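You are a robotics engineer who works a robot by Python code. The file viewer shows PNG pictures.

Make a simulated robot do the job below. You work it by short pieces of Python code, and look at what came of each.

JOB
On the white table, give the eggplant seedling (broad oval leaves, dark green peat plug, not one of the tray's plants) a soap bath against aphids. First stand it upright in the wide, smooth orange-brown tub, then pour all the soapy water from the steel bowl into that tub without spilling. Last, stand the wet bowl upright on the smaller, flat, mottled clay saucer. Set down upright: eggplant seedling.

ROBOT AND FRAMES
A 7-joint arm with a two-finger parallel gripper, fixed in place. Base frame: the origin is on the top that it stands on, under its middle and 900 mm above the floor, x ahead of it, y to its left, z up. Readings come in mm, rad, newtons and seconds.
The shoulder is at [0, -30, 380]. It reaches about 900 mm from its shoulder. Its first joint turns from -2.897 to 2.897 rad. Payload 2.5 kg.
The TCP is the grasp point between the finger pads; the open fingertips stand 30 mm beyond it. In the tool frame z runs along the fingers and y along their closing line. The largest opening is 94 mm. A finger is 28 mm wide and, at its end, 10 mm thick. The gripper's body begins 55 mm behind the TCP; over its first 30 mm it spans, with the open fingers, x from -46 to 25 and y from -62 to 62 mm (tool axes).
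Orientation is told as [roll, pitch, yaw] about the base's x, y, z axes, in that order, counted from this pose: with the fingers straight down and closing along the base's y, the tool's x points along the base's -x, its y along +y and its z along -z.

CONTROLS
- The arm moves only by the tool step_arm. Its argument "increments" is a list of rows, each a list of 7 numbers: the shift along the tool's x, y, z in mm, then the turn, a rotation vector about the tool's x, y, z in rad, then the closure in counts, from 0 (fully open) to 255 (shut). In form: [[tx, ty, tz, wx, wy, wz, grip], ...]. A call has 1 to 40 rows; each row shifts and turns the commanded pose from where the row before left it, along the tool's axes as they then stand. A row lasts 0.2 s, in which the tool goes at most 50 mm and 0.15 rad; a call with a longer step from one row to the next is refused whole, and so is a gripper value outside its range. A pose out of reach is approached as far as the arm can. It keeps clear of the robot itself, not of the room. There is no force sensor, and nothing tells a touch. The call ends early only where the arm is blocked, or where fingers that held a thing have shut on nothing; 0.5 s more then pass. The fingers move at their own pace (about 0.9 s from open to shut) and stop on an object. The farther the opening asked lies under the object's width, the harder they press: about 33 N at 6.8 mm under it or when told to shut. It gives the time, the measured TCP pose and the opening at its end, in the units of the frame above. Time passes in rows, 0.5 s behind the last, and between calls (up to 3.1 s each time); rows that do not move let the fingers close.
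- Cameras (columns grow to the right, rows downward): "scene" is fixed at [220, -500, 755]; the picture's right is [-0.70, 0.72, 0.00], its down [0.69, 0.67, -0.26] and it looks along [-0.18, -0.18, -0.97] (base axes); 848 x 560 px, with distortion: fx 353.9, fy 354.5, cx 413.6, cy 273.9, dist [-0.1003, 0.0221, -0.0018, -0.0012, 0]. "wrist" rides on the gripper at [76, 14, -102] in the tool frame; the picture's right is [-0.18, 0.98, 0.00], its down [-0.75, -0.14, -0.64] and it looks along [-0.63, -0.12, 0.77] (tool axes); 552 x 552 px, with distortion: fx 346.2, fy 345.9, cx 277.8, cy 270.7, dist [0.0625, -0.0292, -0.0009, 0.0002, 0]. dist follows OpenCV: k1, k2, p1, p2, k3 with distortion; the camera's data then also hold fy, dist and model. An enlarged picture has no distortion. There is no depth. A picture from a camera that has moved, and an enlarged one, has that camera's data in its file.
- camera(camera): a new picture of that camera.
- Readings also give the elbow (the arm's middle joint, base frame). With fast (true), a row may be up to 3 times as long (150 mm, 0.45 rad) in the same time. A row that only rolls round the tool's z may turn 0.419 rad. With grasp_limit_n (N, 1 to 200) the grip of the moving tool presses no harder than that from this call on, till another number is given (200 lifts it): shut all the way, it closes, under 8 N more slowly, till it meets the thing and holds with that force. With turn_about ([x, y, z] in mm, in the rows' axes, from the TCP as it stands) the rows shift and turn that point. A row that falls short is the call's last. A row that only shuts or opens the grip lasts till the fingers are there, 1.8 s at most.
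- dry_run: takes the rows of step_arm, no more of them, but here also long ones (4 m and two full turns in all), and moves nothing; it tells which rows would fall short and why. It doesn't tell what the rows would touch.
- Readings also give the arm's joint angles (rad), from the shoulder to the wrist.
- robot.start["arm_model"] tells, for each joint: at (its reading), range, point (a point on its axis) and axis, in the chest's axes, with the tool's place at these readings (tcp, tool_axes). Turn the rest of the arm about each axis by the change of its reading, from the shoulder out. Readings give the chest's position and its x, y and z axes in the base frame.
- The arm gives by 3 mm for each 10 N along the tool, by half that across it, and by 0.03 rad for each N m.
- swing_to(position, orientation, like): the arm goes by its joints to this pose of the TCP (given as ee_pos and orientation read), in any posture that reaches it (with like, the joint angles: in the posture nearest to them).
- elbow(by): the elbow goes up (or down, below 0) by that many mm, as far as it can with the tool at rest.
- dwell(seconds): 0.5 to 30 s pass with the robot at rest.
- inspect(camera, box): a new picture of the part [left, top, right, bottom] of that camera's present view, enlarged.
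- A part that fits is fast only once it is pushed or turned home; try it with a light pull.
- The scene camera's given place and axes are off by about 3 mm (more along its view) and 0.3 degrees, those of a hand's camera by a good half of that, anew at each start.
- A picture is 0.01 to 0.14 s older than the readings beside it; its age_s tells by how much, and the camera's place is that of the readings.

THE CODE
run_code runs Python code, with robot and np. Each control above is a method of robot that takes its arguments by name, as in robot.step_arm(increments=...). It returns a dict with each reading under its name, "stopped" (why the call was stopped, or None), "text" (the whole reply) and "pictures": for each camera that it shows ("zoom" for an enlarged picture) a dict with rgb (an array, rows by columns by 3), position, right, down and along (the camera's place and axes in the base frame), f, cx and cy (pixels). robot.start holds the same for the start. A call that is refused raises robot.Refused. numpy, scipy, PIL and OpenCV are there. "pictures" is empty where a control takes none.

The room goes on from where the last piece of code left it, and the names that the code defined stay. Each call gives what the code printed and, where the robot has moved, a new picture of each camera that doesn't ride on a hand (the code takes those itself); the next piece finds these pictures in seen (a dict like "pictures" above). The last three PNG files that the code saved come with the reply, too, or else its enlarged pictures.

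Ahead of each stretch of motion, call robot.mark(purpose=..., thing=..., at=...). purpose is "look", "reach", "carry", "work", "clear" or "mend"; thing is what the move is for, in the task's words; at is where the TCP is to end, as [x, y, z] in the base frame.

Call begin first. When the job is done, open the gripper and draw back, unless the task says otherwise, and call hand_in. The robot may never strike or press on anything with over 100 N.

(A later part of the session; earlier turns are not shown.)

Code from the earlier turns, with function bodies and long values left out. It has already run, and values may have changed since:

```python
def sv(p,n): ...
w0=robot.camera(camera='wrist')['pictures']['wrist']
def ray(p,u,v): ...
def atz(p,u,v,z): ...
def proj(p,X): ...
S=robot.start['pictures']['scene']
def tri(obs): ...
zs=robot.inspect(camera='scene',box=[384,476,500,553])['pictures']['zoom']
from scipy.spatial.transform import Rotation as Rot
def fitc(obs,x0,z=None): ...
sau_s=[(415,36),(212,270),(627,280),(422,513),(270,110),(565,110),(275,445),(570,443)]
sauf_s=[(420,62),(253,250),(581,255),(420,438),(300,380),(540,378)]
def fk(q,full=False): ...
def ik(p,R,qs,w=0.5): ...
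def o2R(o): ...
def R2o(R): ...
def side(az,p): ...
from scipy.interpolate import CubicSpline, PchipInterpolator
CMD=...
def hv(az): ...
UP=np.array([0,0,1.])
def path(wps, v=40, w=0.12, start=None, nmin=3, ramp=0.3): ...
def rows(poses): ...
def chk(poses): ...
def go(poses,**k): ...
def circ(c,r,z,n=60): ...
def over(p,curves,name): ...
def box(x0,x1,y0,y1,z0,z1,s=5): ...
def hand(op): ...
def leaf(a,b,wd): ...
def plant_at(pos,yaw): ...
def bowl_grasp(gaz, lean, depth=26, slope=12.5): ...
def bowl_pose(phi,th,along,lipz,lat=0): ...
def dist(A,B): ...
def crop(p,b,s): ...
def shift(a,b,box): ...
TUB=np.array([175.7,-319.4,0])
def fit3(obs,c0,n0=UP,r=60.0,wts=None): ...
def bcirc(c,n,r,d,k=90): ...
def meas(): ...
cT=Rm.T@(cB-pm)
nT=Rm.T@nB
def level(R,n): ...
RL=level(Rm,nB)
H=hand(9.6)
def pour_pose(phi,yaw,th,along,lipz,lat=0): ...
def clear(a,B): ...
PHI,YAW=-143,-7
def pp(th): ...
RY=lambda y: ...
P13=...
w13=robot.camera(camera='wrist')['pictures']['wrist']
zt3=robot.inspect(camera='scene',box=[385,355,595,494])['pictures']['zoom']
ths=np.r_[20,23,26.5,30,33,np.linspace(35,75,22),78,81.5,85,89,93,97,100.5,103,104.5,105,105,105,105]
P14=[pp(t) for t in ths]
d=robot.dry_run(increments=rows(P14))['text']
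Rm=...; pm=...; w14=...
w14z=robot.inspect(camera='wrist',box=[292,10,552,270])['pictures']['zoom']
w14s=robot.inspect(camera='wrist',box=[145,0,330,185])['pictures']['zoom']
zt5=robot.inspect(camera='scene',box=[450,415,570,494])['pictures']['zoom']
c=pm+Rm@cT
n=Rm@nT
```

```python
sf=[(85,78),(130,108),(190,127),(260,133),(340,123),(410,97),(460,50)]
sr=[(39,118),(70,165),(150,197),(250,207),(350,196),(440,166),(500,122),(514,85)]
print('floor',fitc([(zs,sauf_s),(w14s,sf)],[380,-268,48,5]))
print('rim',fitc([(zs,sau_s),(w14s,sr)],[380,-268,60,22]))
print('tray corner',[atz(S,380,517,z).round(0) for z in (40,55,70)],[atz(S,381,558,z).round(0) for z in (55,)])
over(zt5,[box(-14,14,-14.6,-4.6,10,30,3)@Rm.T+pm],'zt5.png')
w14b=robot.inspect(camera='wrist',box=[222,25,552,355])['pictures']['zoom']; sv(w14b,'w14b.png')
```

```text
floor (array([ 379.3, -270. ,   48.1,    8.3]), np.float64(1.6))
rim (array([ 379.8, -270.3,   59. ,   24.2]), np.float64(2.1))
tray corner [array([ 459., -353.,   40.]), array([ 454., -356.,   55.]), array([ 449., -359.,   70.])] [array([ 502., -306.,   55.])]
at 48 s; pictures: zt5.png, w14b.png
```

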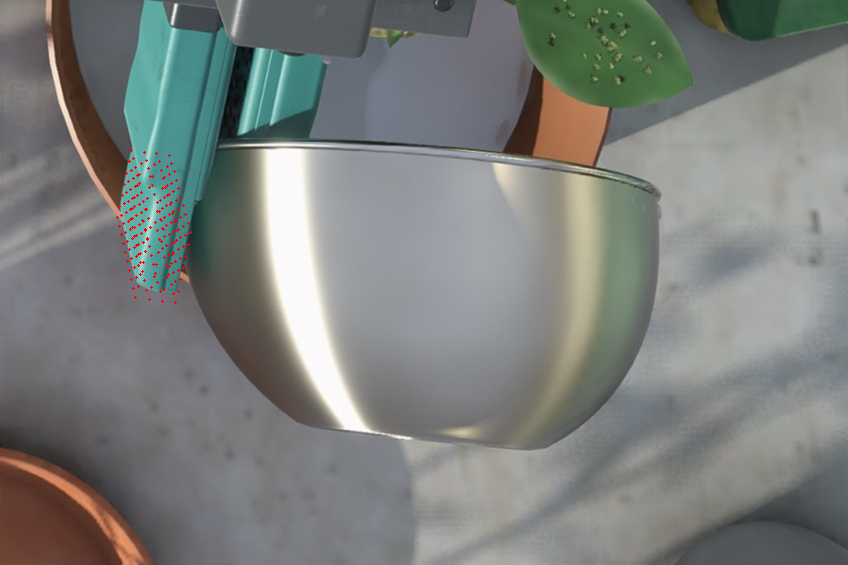

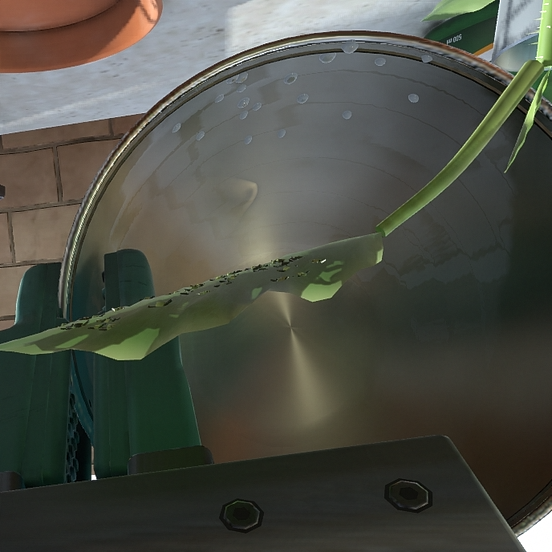

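```python
r14=[(350,31),(250,49),(170,91),(110,154),(74,222),(59,290),(440,43),(500,67),(524,533),(549,510)]
s14=[(230,141+8),(300,138+8),(400,141+8),(500,150+8),(600,166+8),(645,179+8)]
for rr in (60,58.5,57):
    c3,n3=fit3([(w14b,r14)],c,n,r=rr)
    cc=proj(zt5,bcirc(c3,n3,rr,0,2000)); print(rr,'scene px miss',[round(float(np.linalg.norm(cc-p_,axis=1).min())) for p_ in s14], 'rightmost',cc[cc[:,0].argmax()], 'tool',Rm.T@(c3-pm),Rm.T@n3)
foot,e=tri([(w14b,291,328),(zt5,422,437+8-5)]); print(foot,e,'tool',Rm.T@(foot-pm),'model',cT-52*nT)
print('axis from foot',Rm.T@((c3-foot)/np.linalg.norm(c3-foot)),np.linalg.norm(c3-foot))
```

```text
c [ 203.2 -300.8  142.9] n [-0.755 -0.6   -0.265] tilt 105.4 az -142 res 0.23
60 scene px miss [28, 33, 36, 37, 36, 34] rightmost [651.653 229.358] tool [ 3.425 52.419  9.965] [ 0.67  -0.002 -0.742]
c [ 201.2 -303.5  142.6] n [-0.755 -0.6   -0.265] tilt 105.4 az -142 res 0.22
58.5 scene px miss [14, 18, 21, 22, 22, 23] rightmost [640.912 213.45 ] tool [ 5.246 51.457  7.19 ] [ 0.67  -0.002 -0.742]
c [ 199.1 -306.3  142.3] n [-0.755 -0.6   -0.265] tilt 105.4 az -142 res 0.22
57 scene px miss [1, 3, 6, 7, 9, 18] rightmost [630.24  197.643] tool [ 7.067 50.494  4.415] [ 0.67  -0.002 -0.742]
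[ 239.8 -268.1  153.2] [1.5, 1.5] tool [-28.011  55.555  48.88 ] model [-32.345  51.955  46.714]
axis from foot [ 0.617 -0.089 -0.782] 56.8620865384335
at 48 s; pictures: none, as the robot has not moved
```

```python
nT2=np.array([0.662,0.0,-0.75]);nT2/=np.linalg.norm(nT2); fT=np.array([-30,52.5,47.3]); print(-fT@nT2)
RS=RY(12)@level(RL,RL@nT2)
SAU=np.array([379.6,-269.3,0]); pS=SAU+UP*7-RS@fT-np.array([0.8,0.6,0]); print(pS,R2o(RS))
SAUP=np.vstack([circ(SAU,48+9*(z-7)/17,z,90) for z in np.linspace(7,24,5)]+[circ(SAU,60,23,90)])
prof=[(0,28),(6,37),(15,46),(28,53),(42,57),(57,59)]
BT=np.vstack([circ([0,0],r_,z,90) for z,r_ in zip(np.linspace(0,57,15),np.interp(np.linspace(0,57,15),*zip(*prof)))]+[circ([0,0],15,0,30)])@RS+fT
a1,B1=pour_pose(PHI,YAW,85,-50,86); a2,B2=pour_pose(PHI,YAW+2,58,-62,92)
B3=Rot.from_rotvec(hv(PHI+90)*np.radians(22)).as_matrix()@RY(-7)@RS
P15=path([(a1,B1,255),(a2,B2,255),(np.array([375,-296,125.]),B3,255),(pS+np.array([-3,0,30]),RS,255),(pS,RS,255)],v=24,w=0.11,ramp=0.22)
q=CMD['q']
for a,B,g in P15:
    q,e=ik(a,B,q); print(a.round(0),'tilt %.0f'%np.degrees(np.arccos(min(1,(B@nT2)[2]))),q.round(2),clear(a,B),'sau %.0f %.0f'%(dist(BT@B.T+a,SAUP),dist(H@B.T+a,SAUP)))
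chk(P15)
```

```text
55.31442685910113
[ 428.736 -288.345   62.314] [-0.     0.723  1.051]
[ 228. -346.  155.] tilt 105 [ 2.23  1.51  1.13  1.96 -0.35  0.78 -1.82] h-plant 22 b-plant 22 b-tub 51 h-tub 57 cup 124 sau 113 138
[ 229. -345.  155.] tilt 104 [ 2.22  1.49  1.13  1.97 -0.36  0.76 -1.8 ] h-plant 23 b-plant 23 b-tub 50 h-tub 60 cup 123 sau 112 138
[ 232. -343.  156.] tilt 101 [ 2.2   1.45  1.12  1.99 -0.37  0.72 -1.78] h-plant 27 b-plant 26 b-tub 49 h-tub 66 cup 122 sau 110 136
[ 237. -339.  156.] tilt 96 [ 2.16  1.38  1.1   2.03 -0.39  0.66 -1.73] h-plant 32 b-plant 31 b-tub 47 h-tub 76 cup 118 sau 107 132
[ 243. -334.  156.] tilt 90 [ 2.1   1.28  1.06  2.07 -0.42  0.58 -1.66] h-plant 34 b-plant 37 b-tub 44 h-tub 77 cup 114 sau 103 128
[ 250. -329.  157.] tilt 84 [ 2.02  1.18  1.02  2.11 -0.44  0.51 -1.59] h-plant 36 b-plant 43 b-tub 41 h-tub 76 cup 110 sau 98 124
[ 258. -322.  156.] tilt 78 [ 1.93  1.07  0.97  2.15 -0.46  0.43 -1.51] h-plant 40 b-plant 45 b-tub 38 h-tub 74 cup 105 sau 94 120
[ 265. -315.  156.] tilt 72 [ 1.81  0.96  0.89  2.18 -0.48  0.36 -1.42] h-plant 48 b-plant 47 b-tub 36 h-tub 73 cup 99 sau 90 116
[ 273. -308.  156.] tilt 66 [ 1.67  0.86  0.79  2.21 -0.49  0.3  -1.33] h-plant 60 b-plant 50 b-tub 35 h-tub 73 cup 95 sau 85 112
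[ 282. -303.  155.] tilt 60 [ 1.49  0.77  0.68  2.21 -0.51  0.27 -1.22] h-plant 73 b-plant 53 b-tub 35 h-tub 74 cup 92 sau 81 109
[ 293. -301.  154.] tilt 54 [ 1.31  0.72  0.54  2.2  -0.54  0.26 -1.12] h-plant 84 b-plant 56 b-tub 34 h-tub 75 cup 93 sau 74 105
[ 307. -300.  151.] tilt 48 [ 1.1   0.69  0.4   2.18 -0.59  0.26 -1.02] h-plant 94 b-plant 62 b-tub 33 h-tub 77 cup 95 sau 66 98
[ 322. -299.  146.] tilt 42 [ 0.9   0.68  0.25  2.14 -0.64  0.28 -0.9 ] h-plant 105 b-plant 69 b-tub 32 h-tub 80 cup 99 sau 56 91
[ 339. -298.  140.] tilt 36 [ 0.72  0.71  0.14  2.09 -0.7   0.33 -0.79] h-plant 119 b-plant 79 b-tub 33 h-tub 85 cup 103 sau 47 84
[ 355. -297.  134.] tilt 30 [ 0.58  0.75  0.05  2.03 -0.75  0.39 -0.7 ] h-plant 134 b-plant 90 b-tub 36 h-tub 93 cup 108 sau 39 80
[ 370. -296.  127.] tilt 24 [ 0.46  0.8  -0.01  1.96 -0.79  0.47 -0.63] h-plant 152 b-plant 101 b-tub 41 h-tub 102 cup 114 sau 32 75
[ 386. -295.  121.] tilt 18 [ 0.38  0.86 -0.04  1.89 -0.81  0.56 -0.6 ] h-plant 171 b-plant 112 b-tub 48 h-tub 112 cup 121 sau 29 67
[ 402. -292.  114.] tilt 12 [ 0.32  0.92 -0.06  1.8  -0.82  0.67 -0.6 ] h-plant 193 b-plant 126 b-tub 58 h-tub 124 cup 128 sau 29 58
[ 417. -290.  105.] tilt 6 [ 0.26  0.99 -0.07  1.71 -0.83  0.77 -0.6 ] h-plant 212 b-plant 139 b-tub 67 h-tub 136 cup 135 sau 29 49
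[ 425. -288.   94.] tilt 1 [ 0.21  1.06 -0.09  1.63 -0.85  0.86 -0.61] h-plant 220 b-plant 146 b-tub 71 h-tub 141 cup 139 sau 26 38
[ 428. -288.   80.] tilt 0 [ 0.21  1.1  -0.1   1.6  -0.85  0.86 -0.6 ] h-plant 224 b-plant 149 b-tub 69 h-tub 141 cup 139 sau 18 24
[ 429. -288.   68.] tilt 0 [ 0.21  1.13 -0.1   1.58 -0.85  0.85 -0.59] h-plant 223 b-plant 151 b-tub 68 h-tub 141 cup 139 sau 11 12
[ 429. -288.   63.] tilt 0 [ 0.21  1.15 -0.1   1.57 -0.86  0.85 -0.59] h-plant 222 b-plant 151 b-tub 67 h-tub 141 cup 139 sau 8 7
[ 429. -288.   62.] tilt 0 [ 0.21  1.15 -0.1   1.57 -0.86  0.85 -0.59] h-plant 222 b-plant 151 b-tub 67 h-tub 141 cup 139 sau 8 7
24 rows; max 18.3 0.107
every row is in reach
at 48 s; pictures: scene
```

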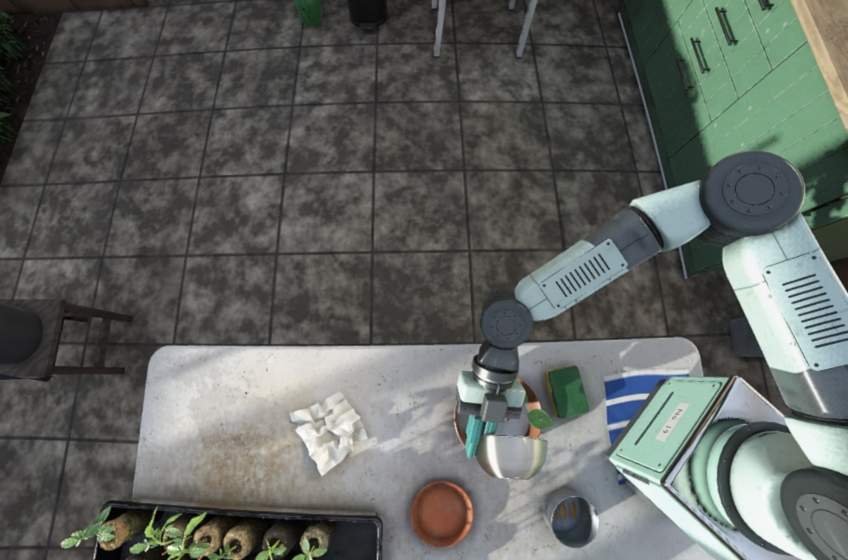

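```python
Hw=H@RS.T+pS; Hf=Hw[::25].copy(); Hf[:,2]=0
over(w14,[Hf],'o.png'); over(w0,[Hf],'o2.png'); print(atz(w14,490,40,0),atz(w14,520,25,0),atz(w0,549,250,0))
```

```text
[353.22   17.123   0.   ] [320.316   7.469   0.   ] [323.78   -5.353   0.   ]
at 48 s; pictures: o.png, o2.png
```

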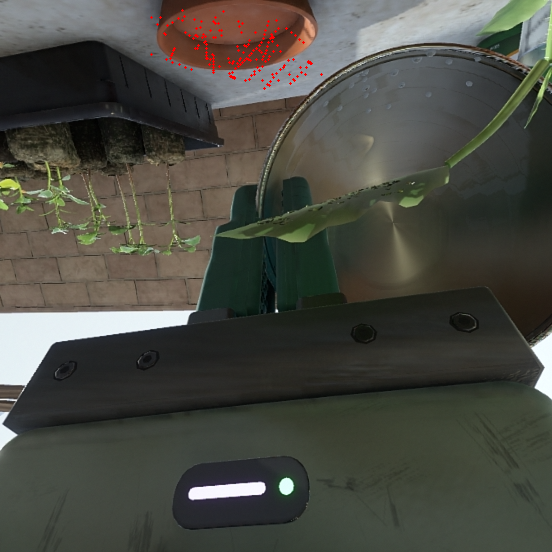

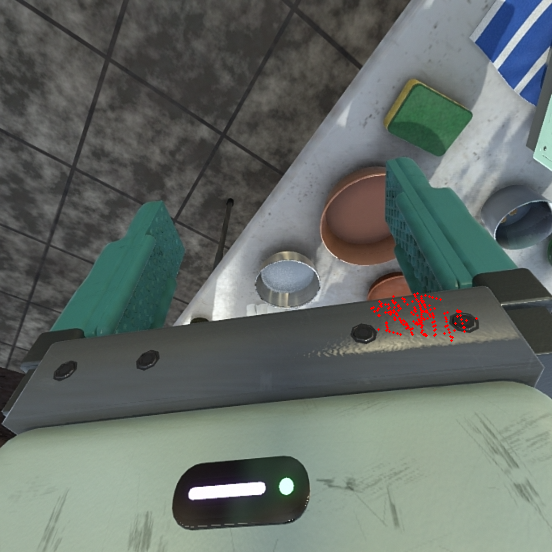

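```python
P15=path([(a1,B1,255),(a2,B2,255),(np.array([375,-296,125.]),B3,255),(pS+np.array([-3,0,30]),RS,255),(pS,RS,255)],v=19,w=0.105,ramp=0.24)
robot.mark(purpose='carry',thing='steel bowl',at=pS.tolist())
r=go(P15)
pm,Rm=meas()
w15=robot.camera(camera='wrist')['pictures']['wrist']; sv(w15,'w15.png')
w15b=robot.inspect(camera='wrist',box=[222,25,552,355])['pictures']['zoom']; sv(w15b,'w15b.png')
zt6=robot.inspect(camera='scene',box=[335,362,635,560])['pictures']['zoom']; sv(zt6,'zt6.png')
```

```text
time: 53.4
ee_pos: [429.1, -288.6, 63.3]
orientation: [-0.002, 0.728, 1.054]
opening: 9.2
joint angles: [0.206, 1.15, -0.096, 1.569, -0.86, 0.855, -0.586]
elbow: [341.9, -105.5, 495.0]
joints allow a turn about the tool's z of: [4.887, -2.618]
chest position: [0.1, -0.5, 379.6]
chest axes: [[1.0, 0.0, 0.0], [0.0, 1.0, 0.0], [0.0, 0.0, 1.0]]
err [ 0.364 -0.255  0.986] [-0.005  0.001  0.005]
at 54 s; pictures: scene, w15.png, w15b.png, zt6.png
```

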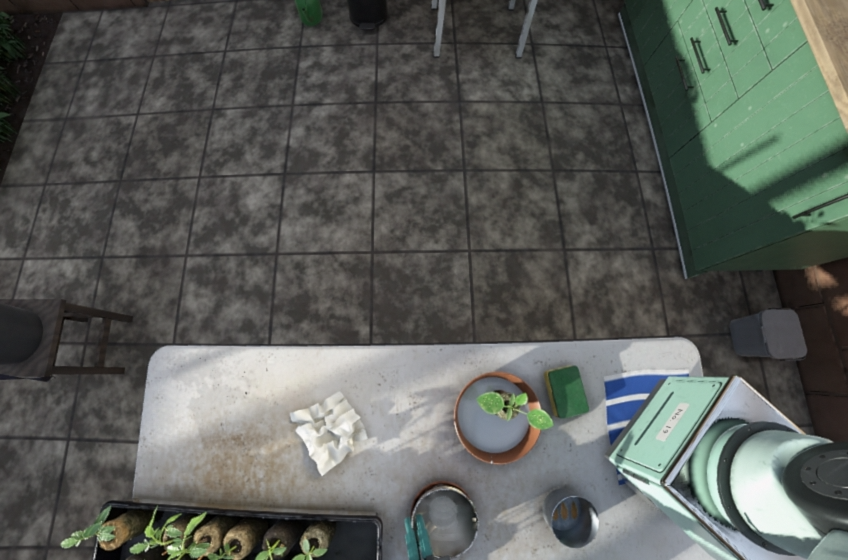

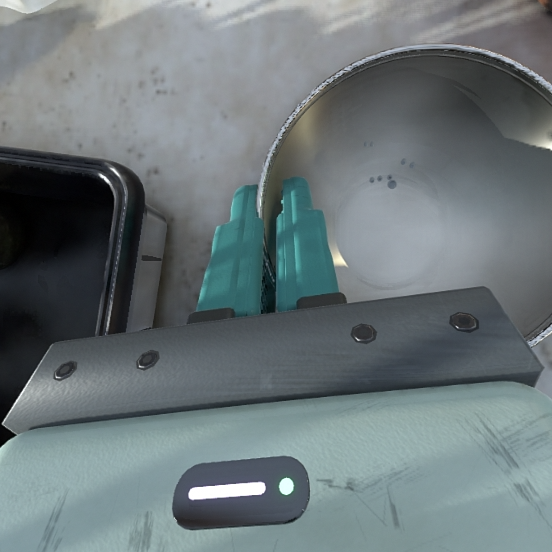

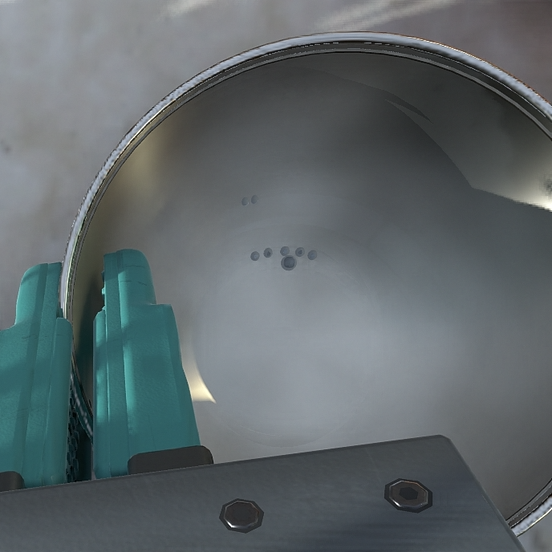

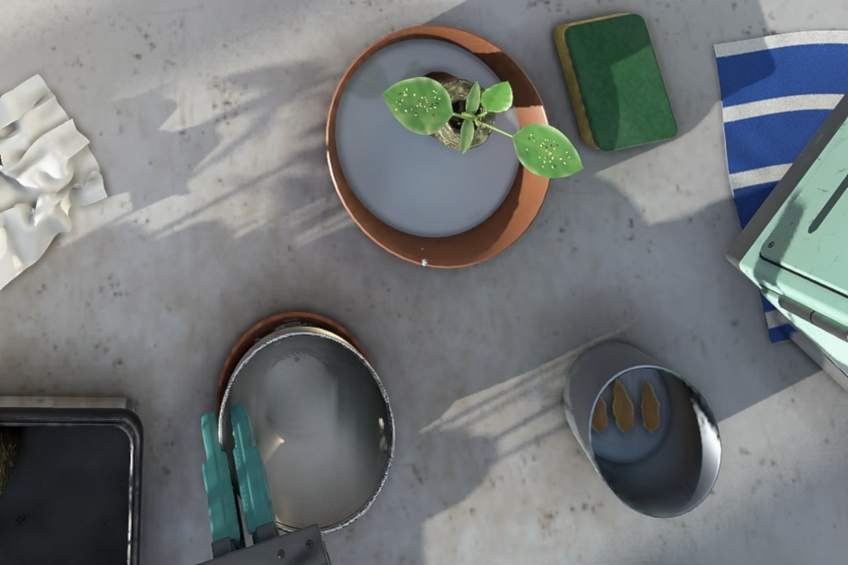

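```python
pD=pS-UP*1.8
end=pD+UP*150+hv(60)*60
robot.mark(purpose='clear',thing='steel bowl',at=end.tolist())
P16=[(pD,RS,255),(pD,RS,255),(pD,RS,180)]+path([(pD+UP*25+hv(60)*4,RS,180),(pD+UP*60+hv(60)*14,RS,175),(end,RS,0)],v=28,ramp=0.35,start=(pD,RS,180))
Bw=BT@RS.T+pD
print([round(dist(hand(94*(1-g/255))@B.T+a,Bw)) for a,B,g in P16[2:]])
r=go(P16)
w16=robot.camera(camera='wrist')['pictures']['wrist']; sv(w16,'w16.png')
zt7=robot.inspect(camera='scene',box=[335,362,635,560])['pictures']['zoom']; sv(zt7,'zt7.png')
zt8=robot.inspect(camera='scene',box=[415,365,595,484])['pictures']['zoom']; sv(zt8,'zt8.png')
```

```text
[8, 8, 8, 10, 34, 61, 84, 104, 115, 117]
time: 57.5
ee_pos: [460.0, -235.4, 210.0]
orientation: [-0.003, 0.722, 1.05]
opening: 92.5
joint angles: [0.145, 0.852, -0.03, 1.613, -0.745, 1.103, -0.726]
elbow: [296.4, -73.0, 593.0]
joints allow a turn about the tool's z of: [5.061, -2.443]
chest position: [0.1, -0.5, 379.6]
chest axes: [[1.0, 0.0, 0.0], [0.0, 1.0, 0.0], [0.0, 0.0, 1.0]]
err [ 1.264  0.984 -0.514] [-0.    -0.003  0.001]
at 57 s; pictures: scene, w16.png, zt7.png, zt8.png
```

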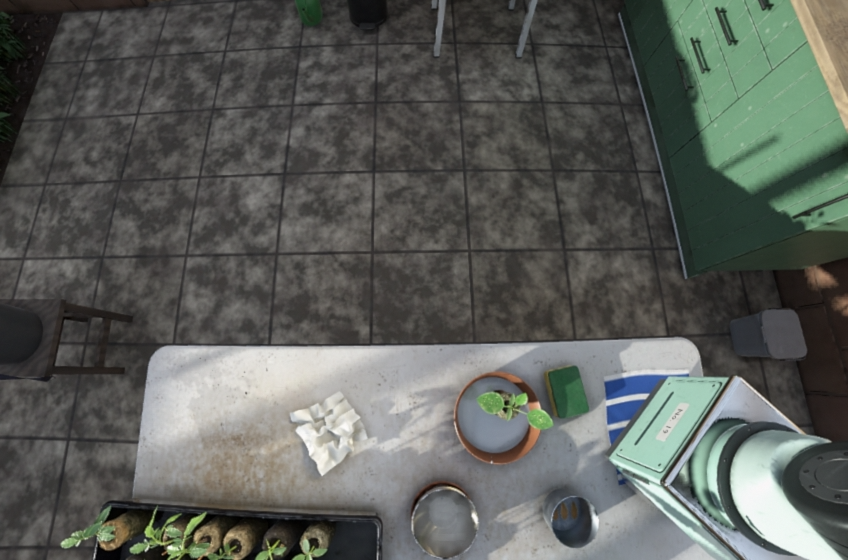

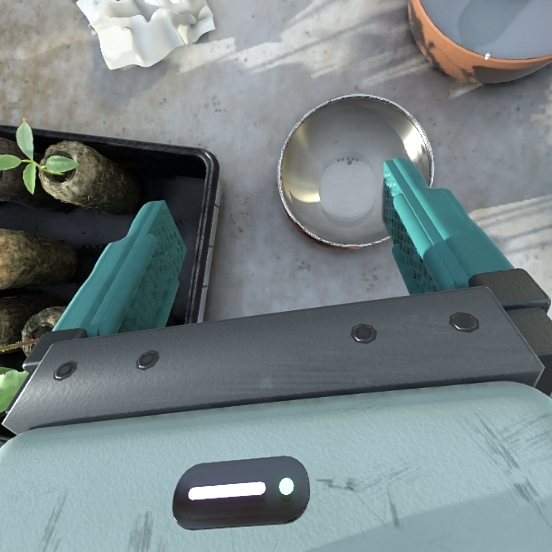

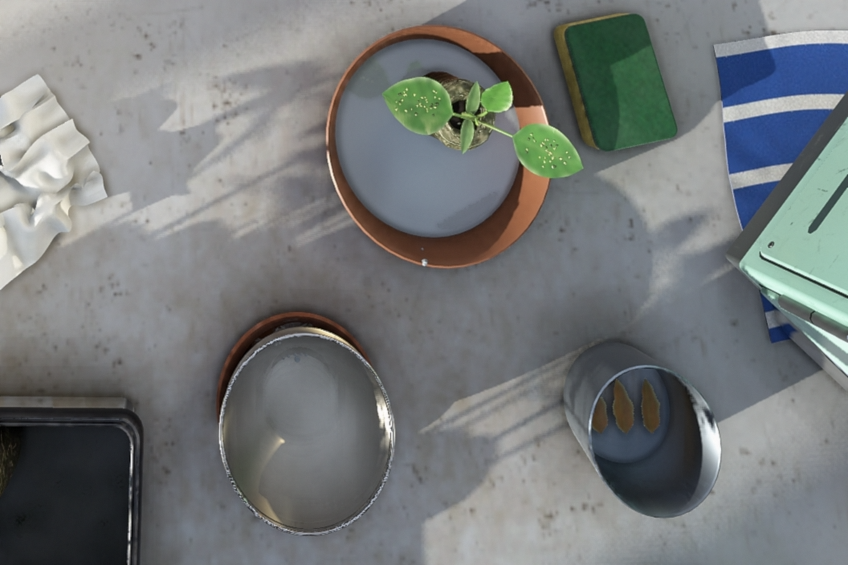

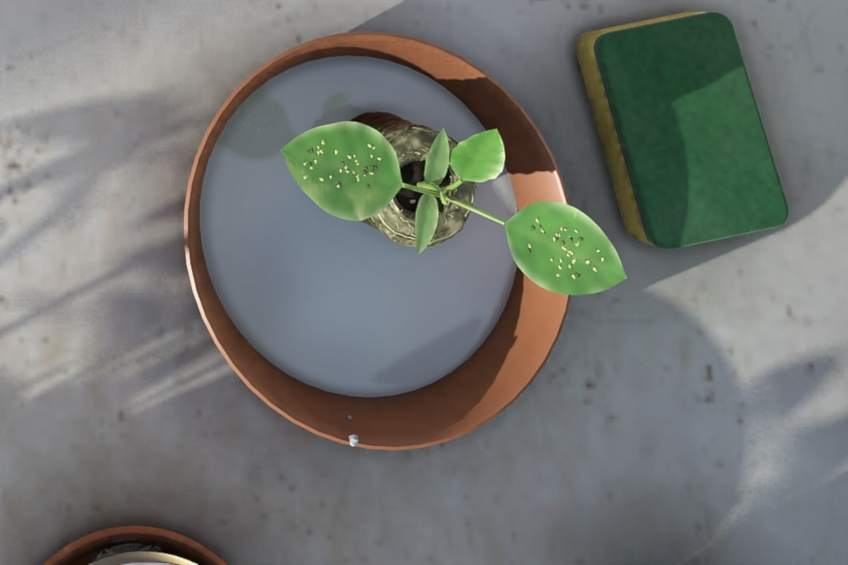

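Request:
hand_in()

```text
Handed in.
```

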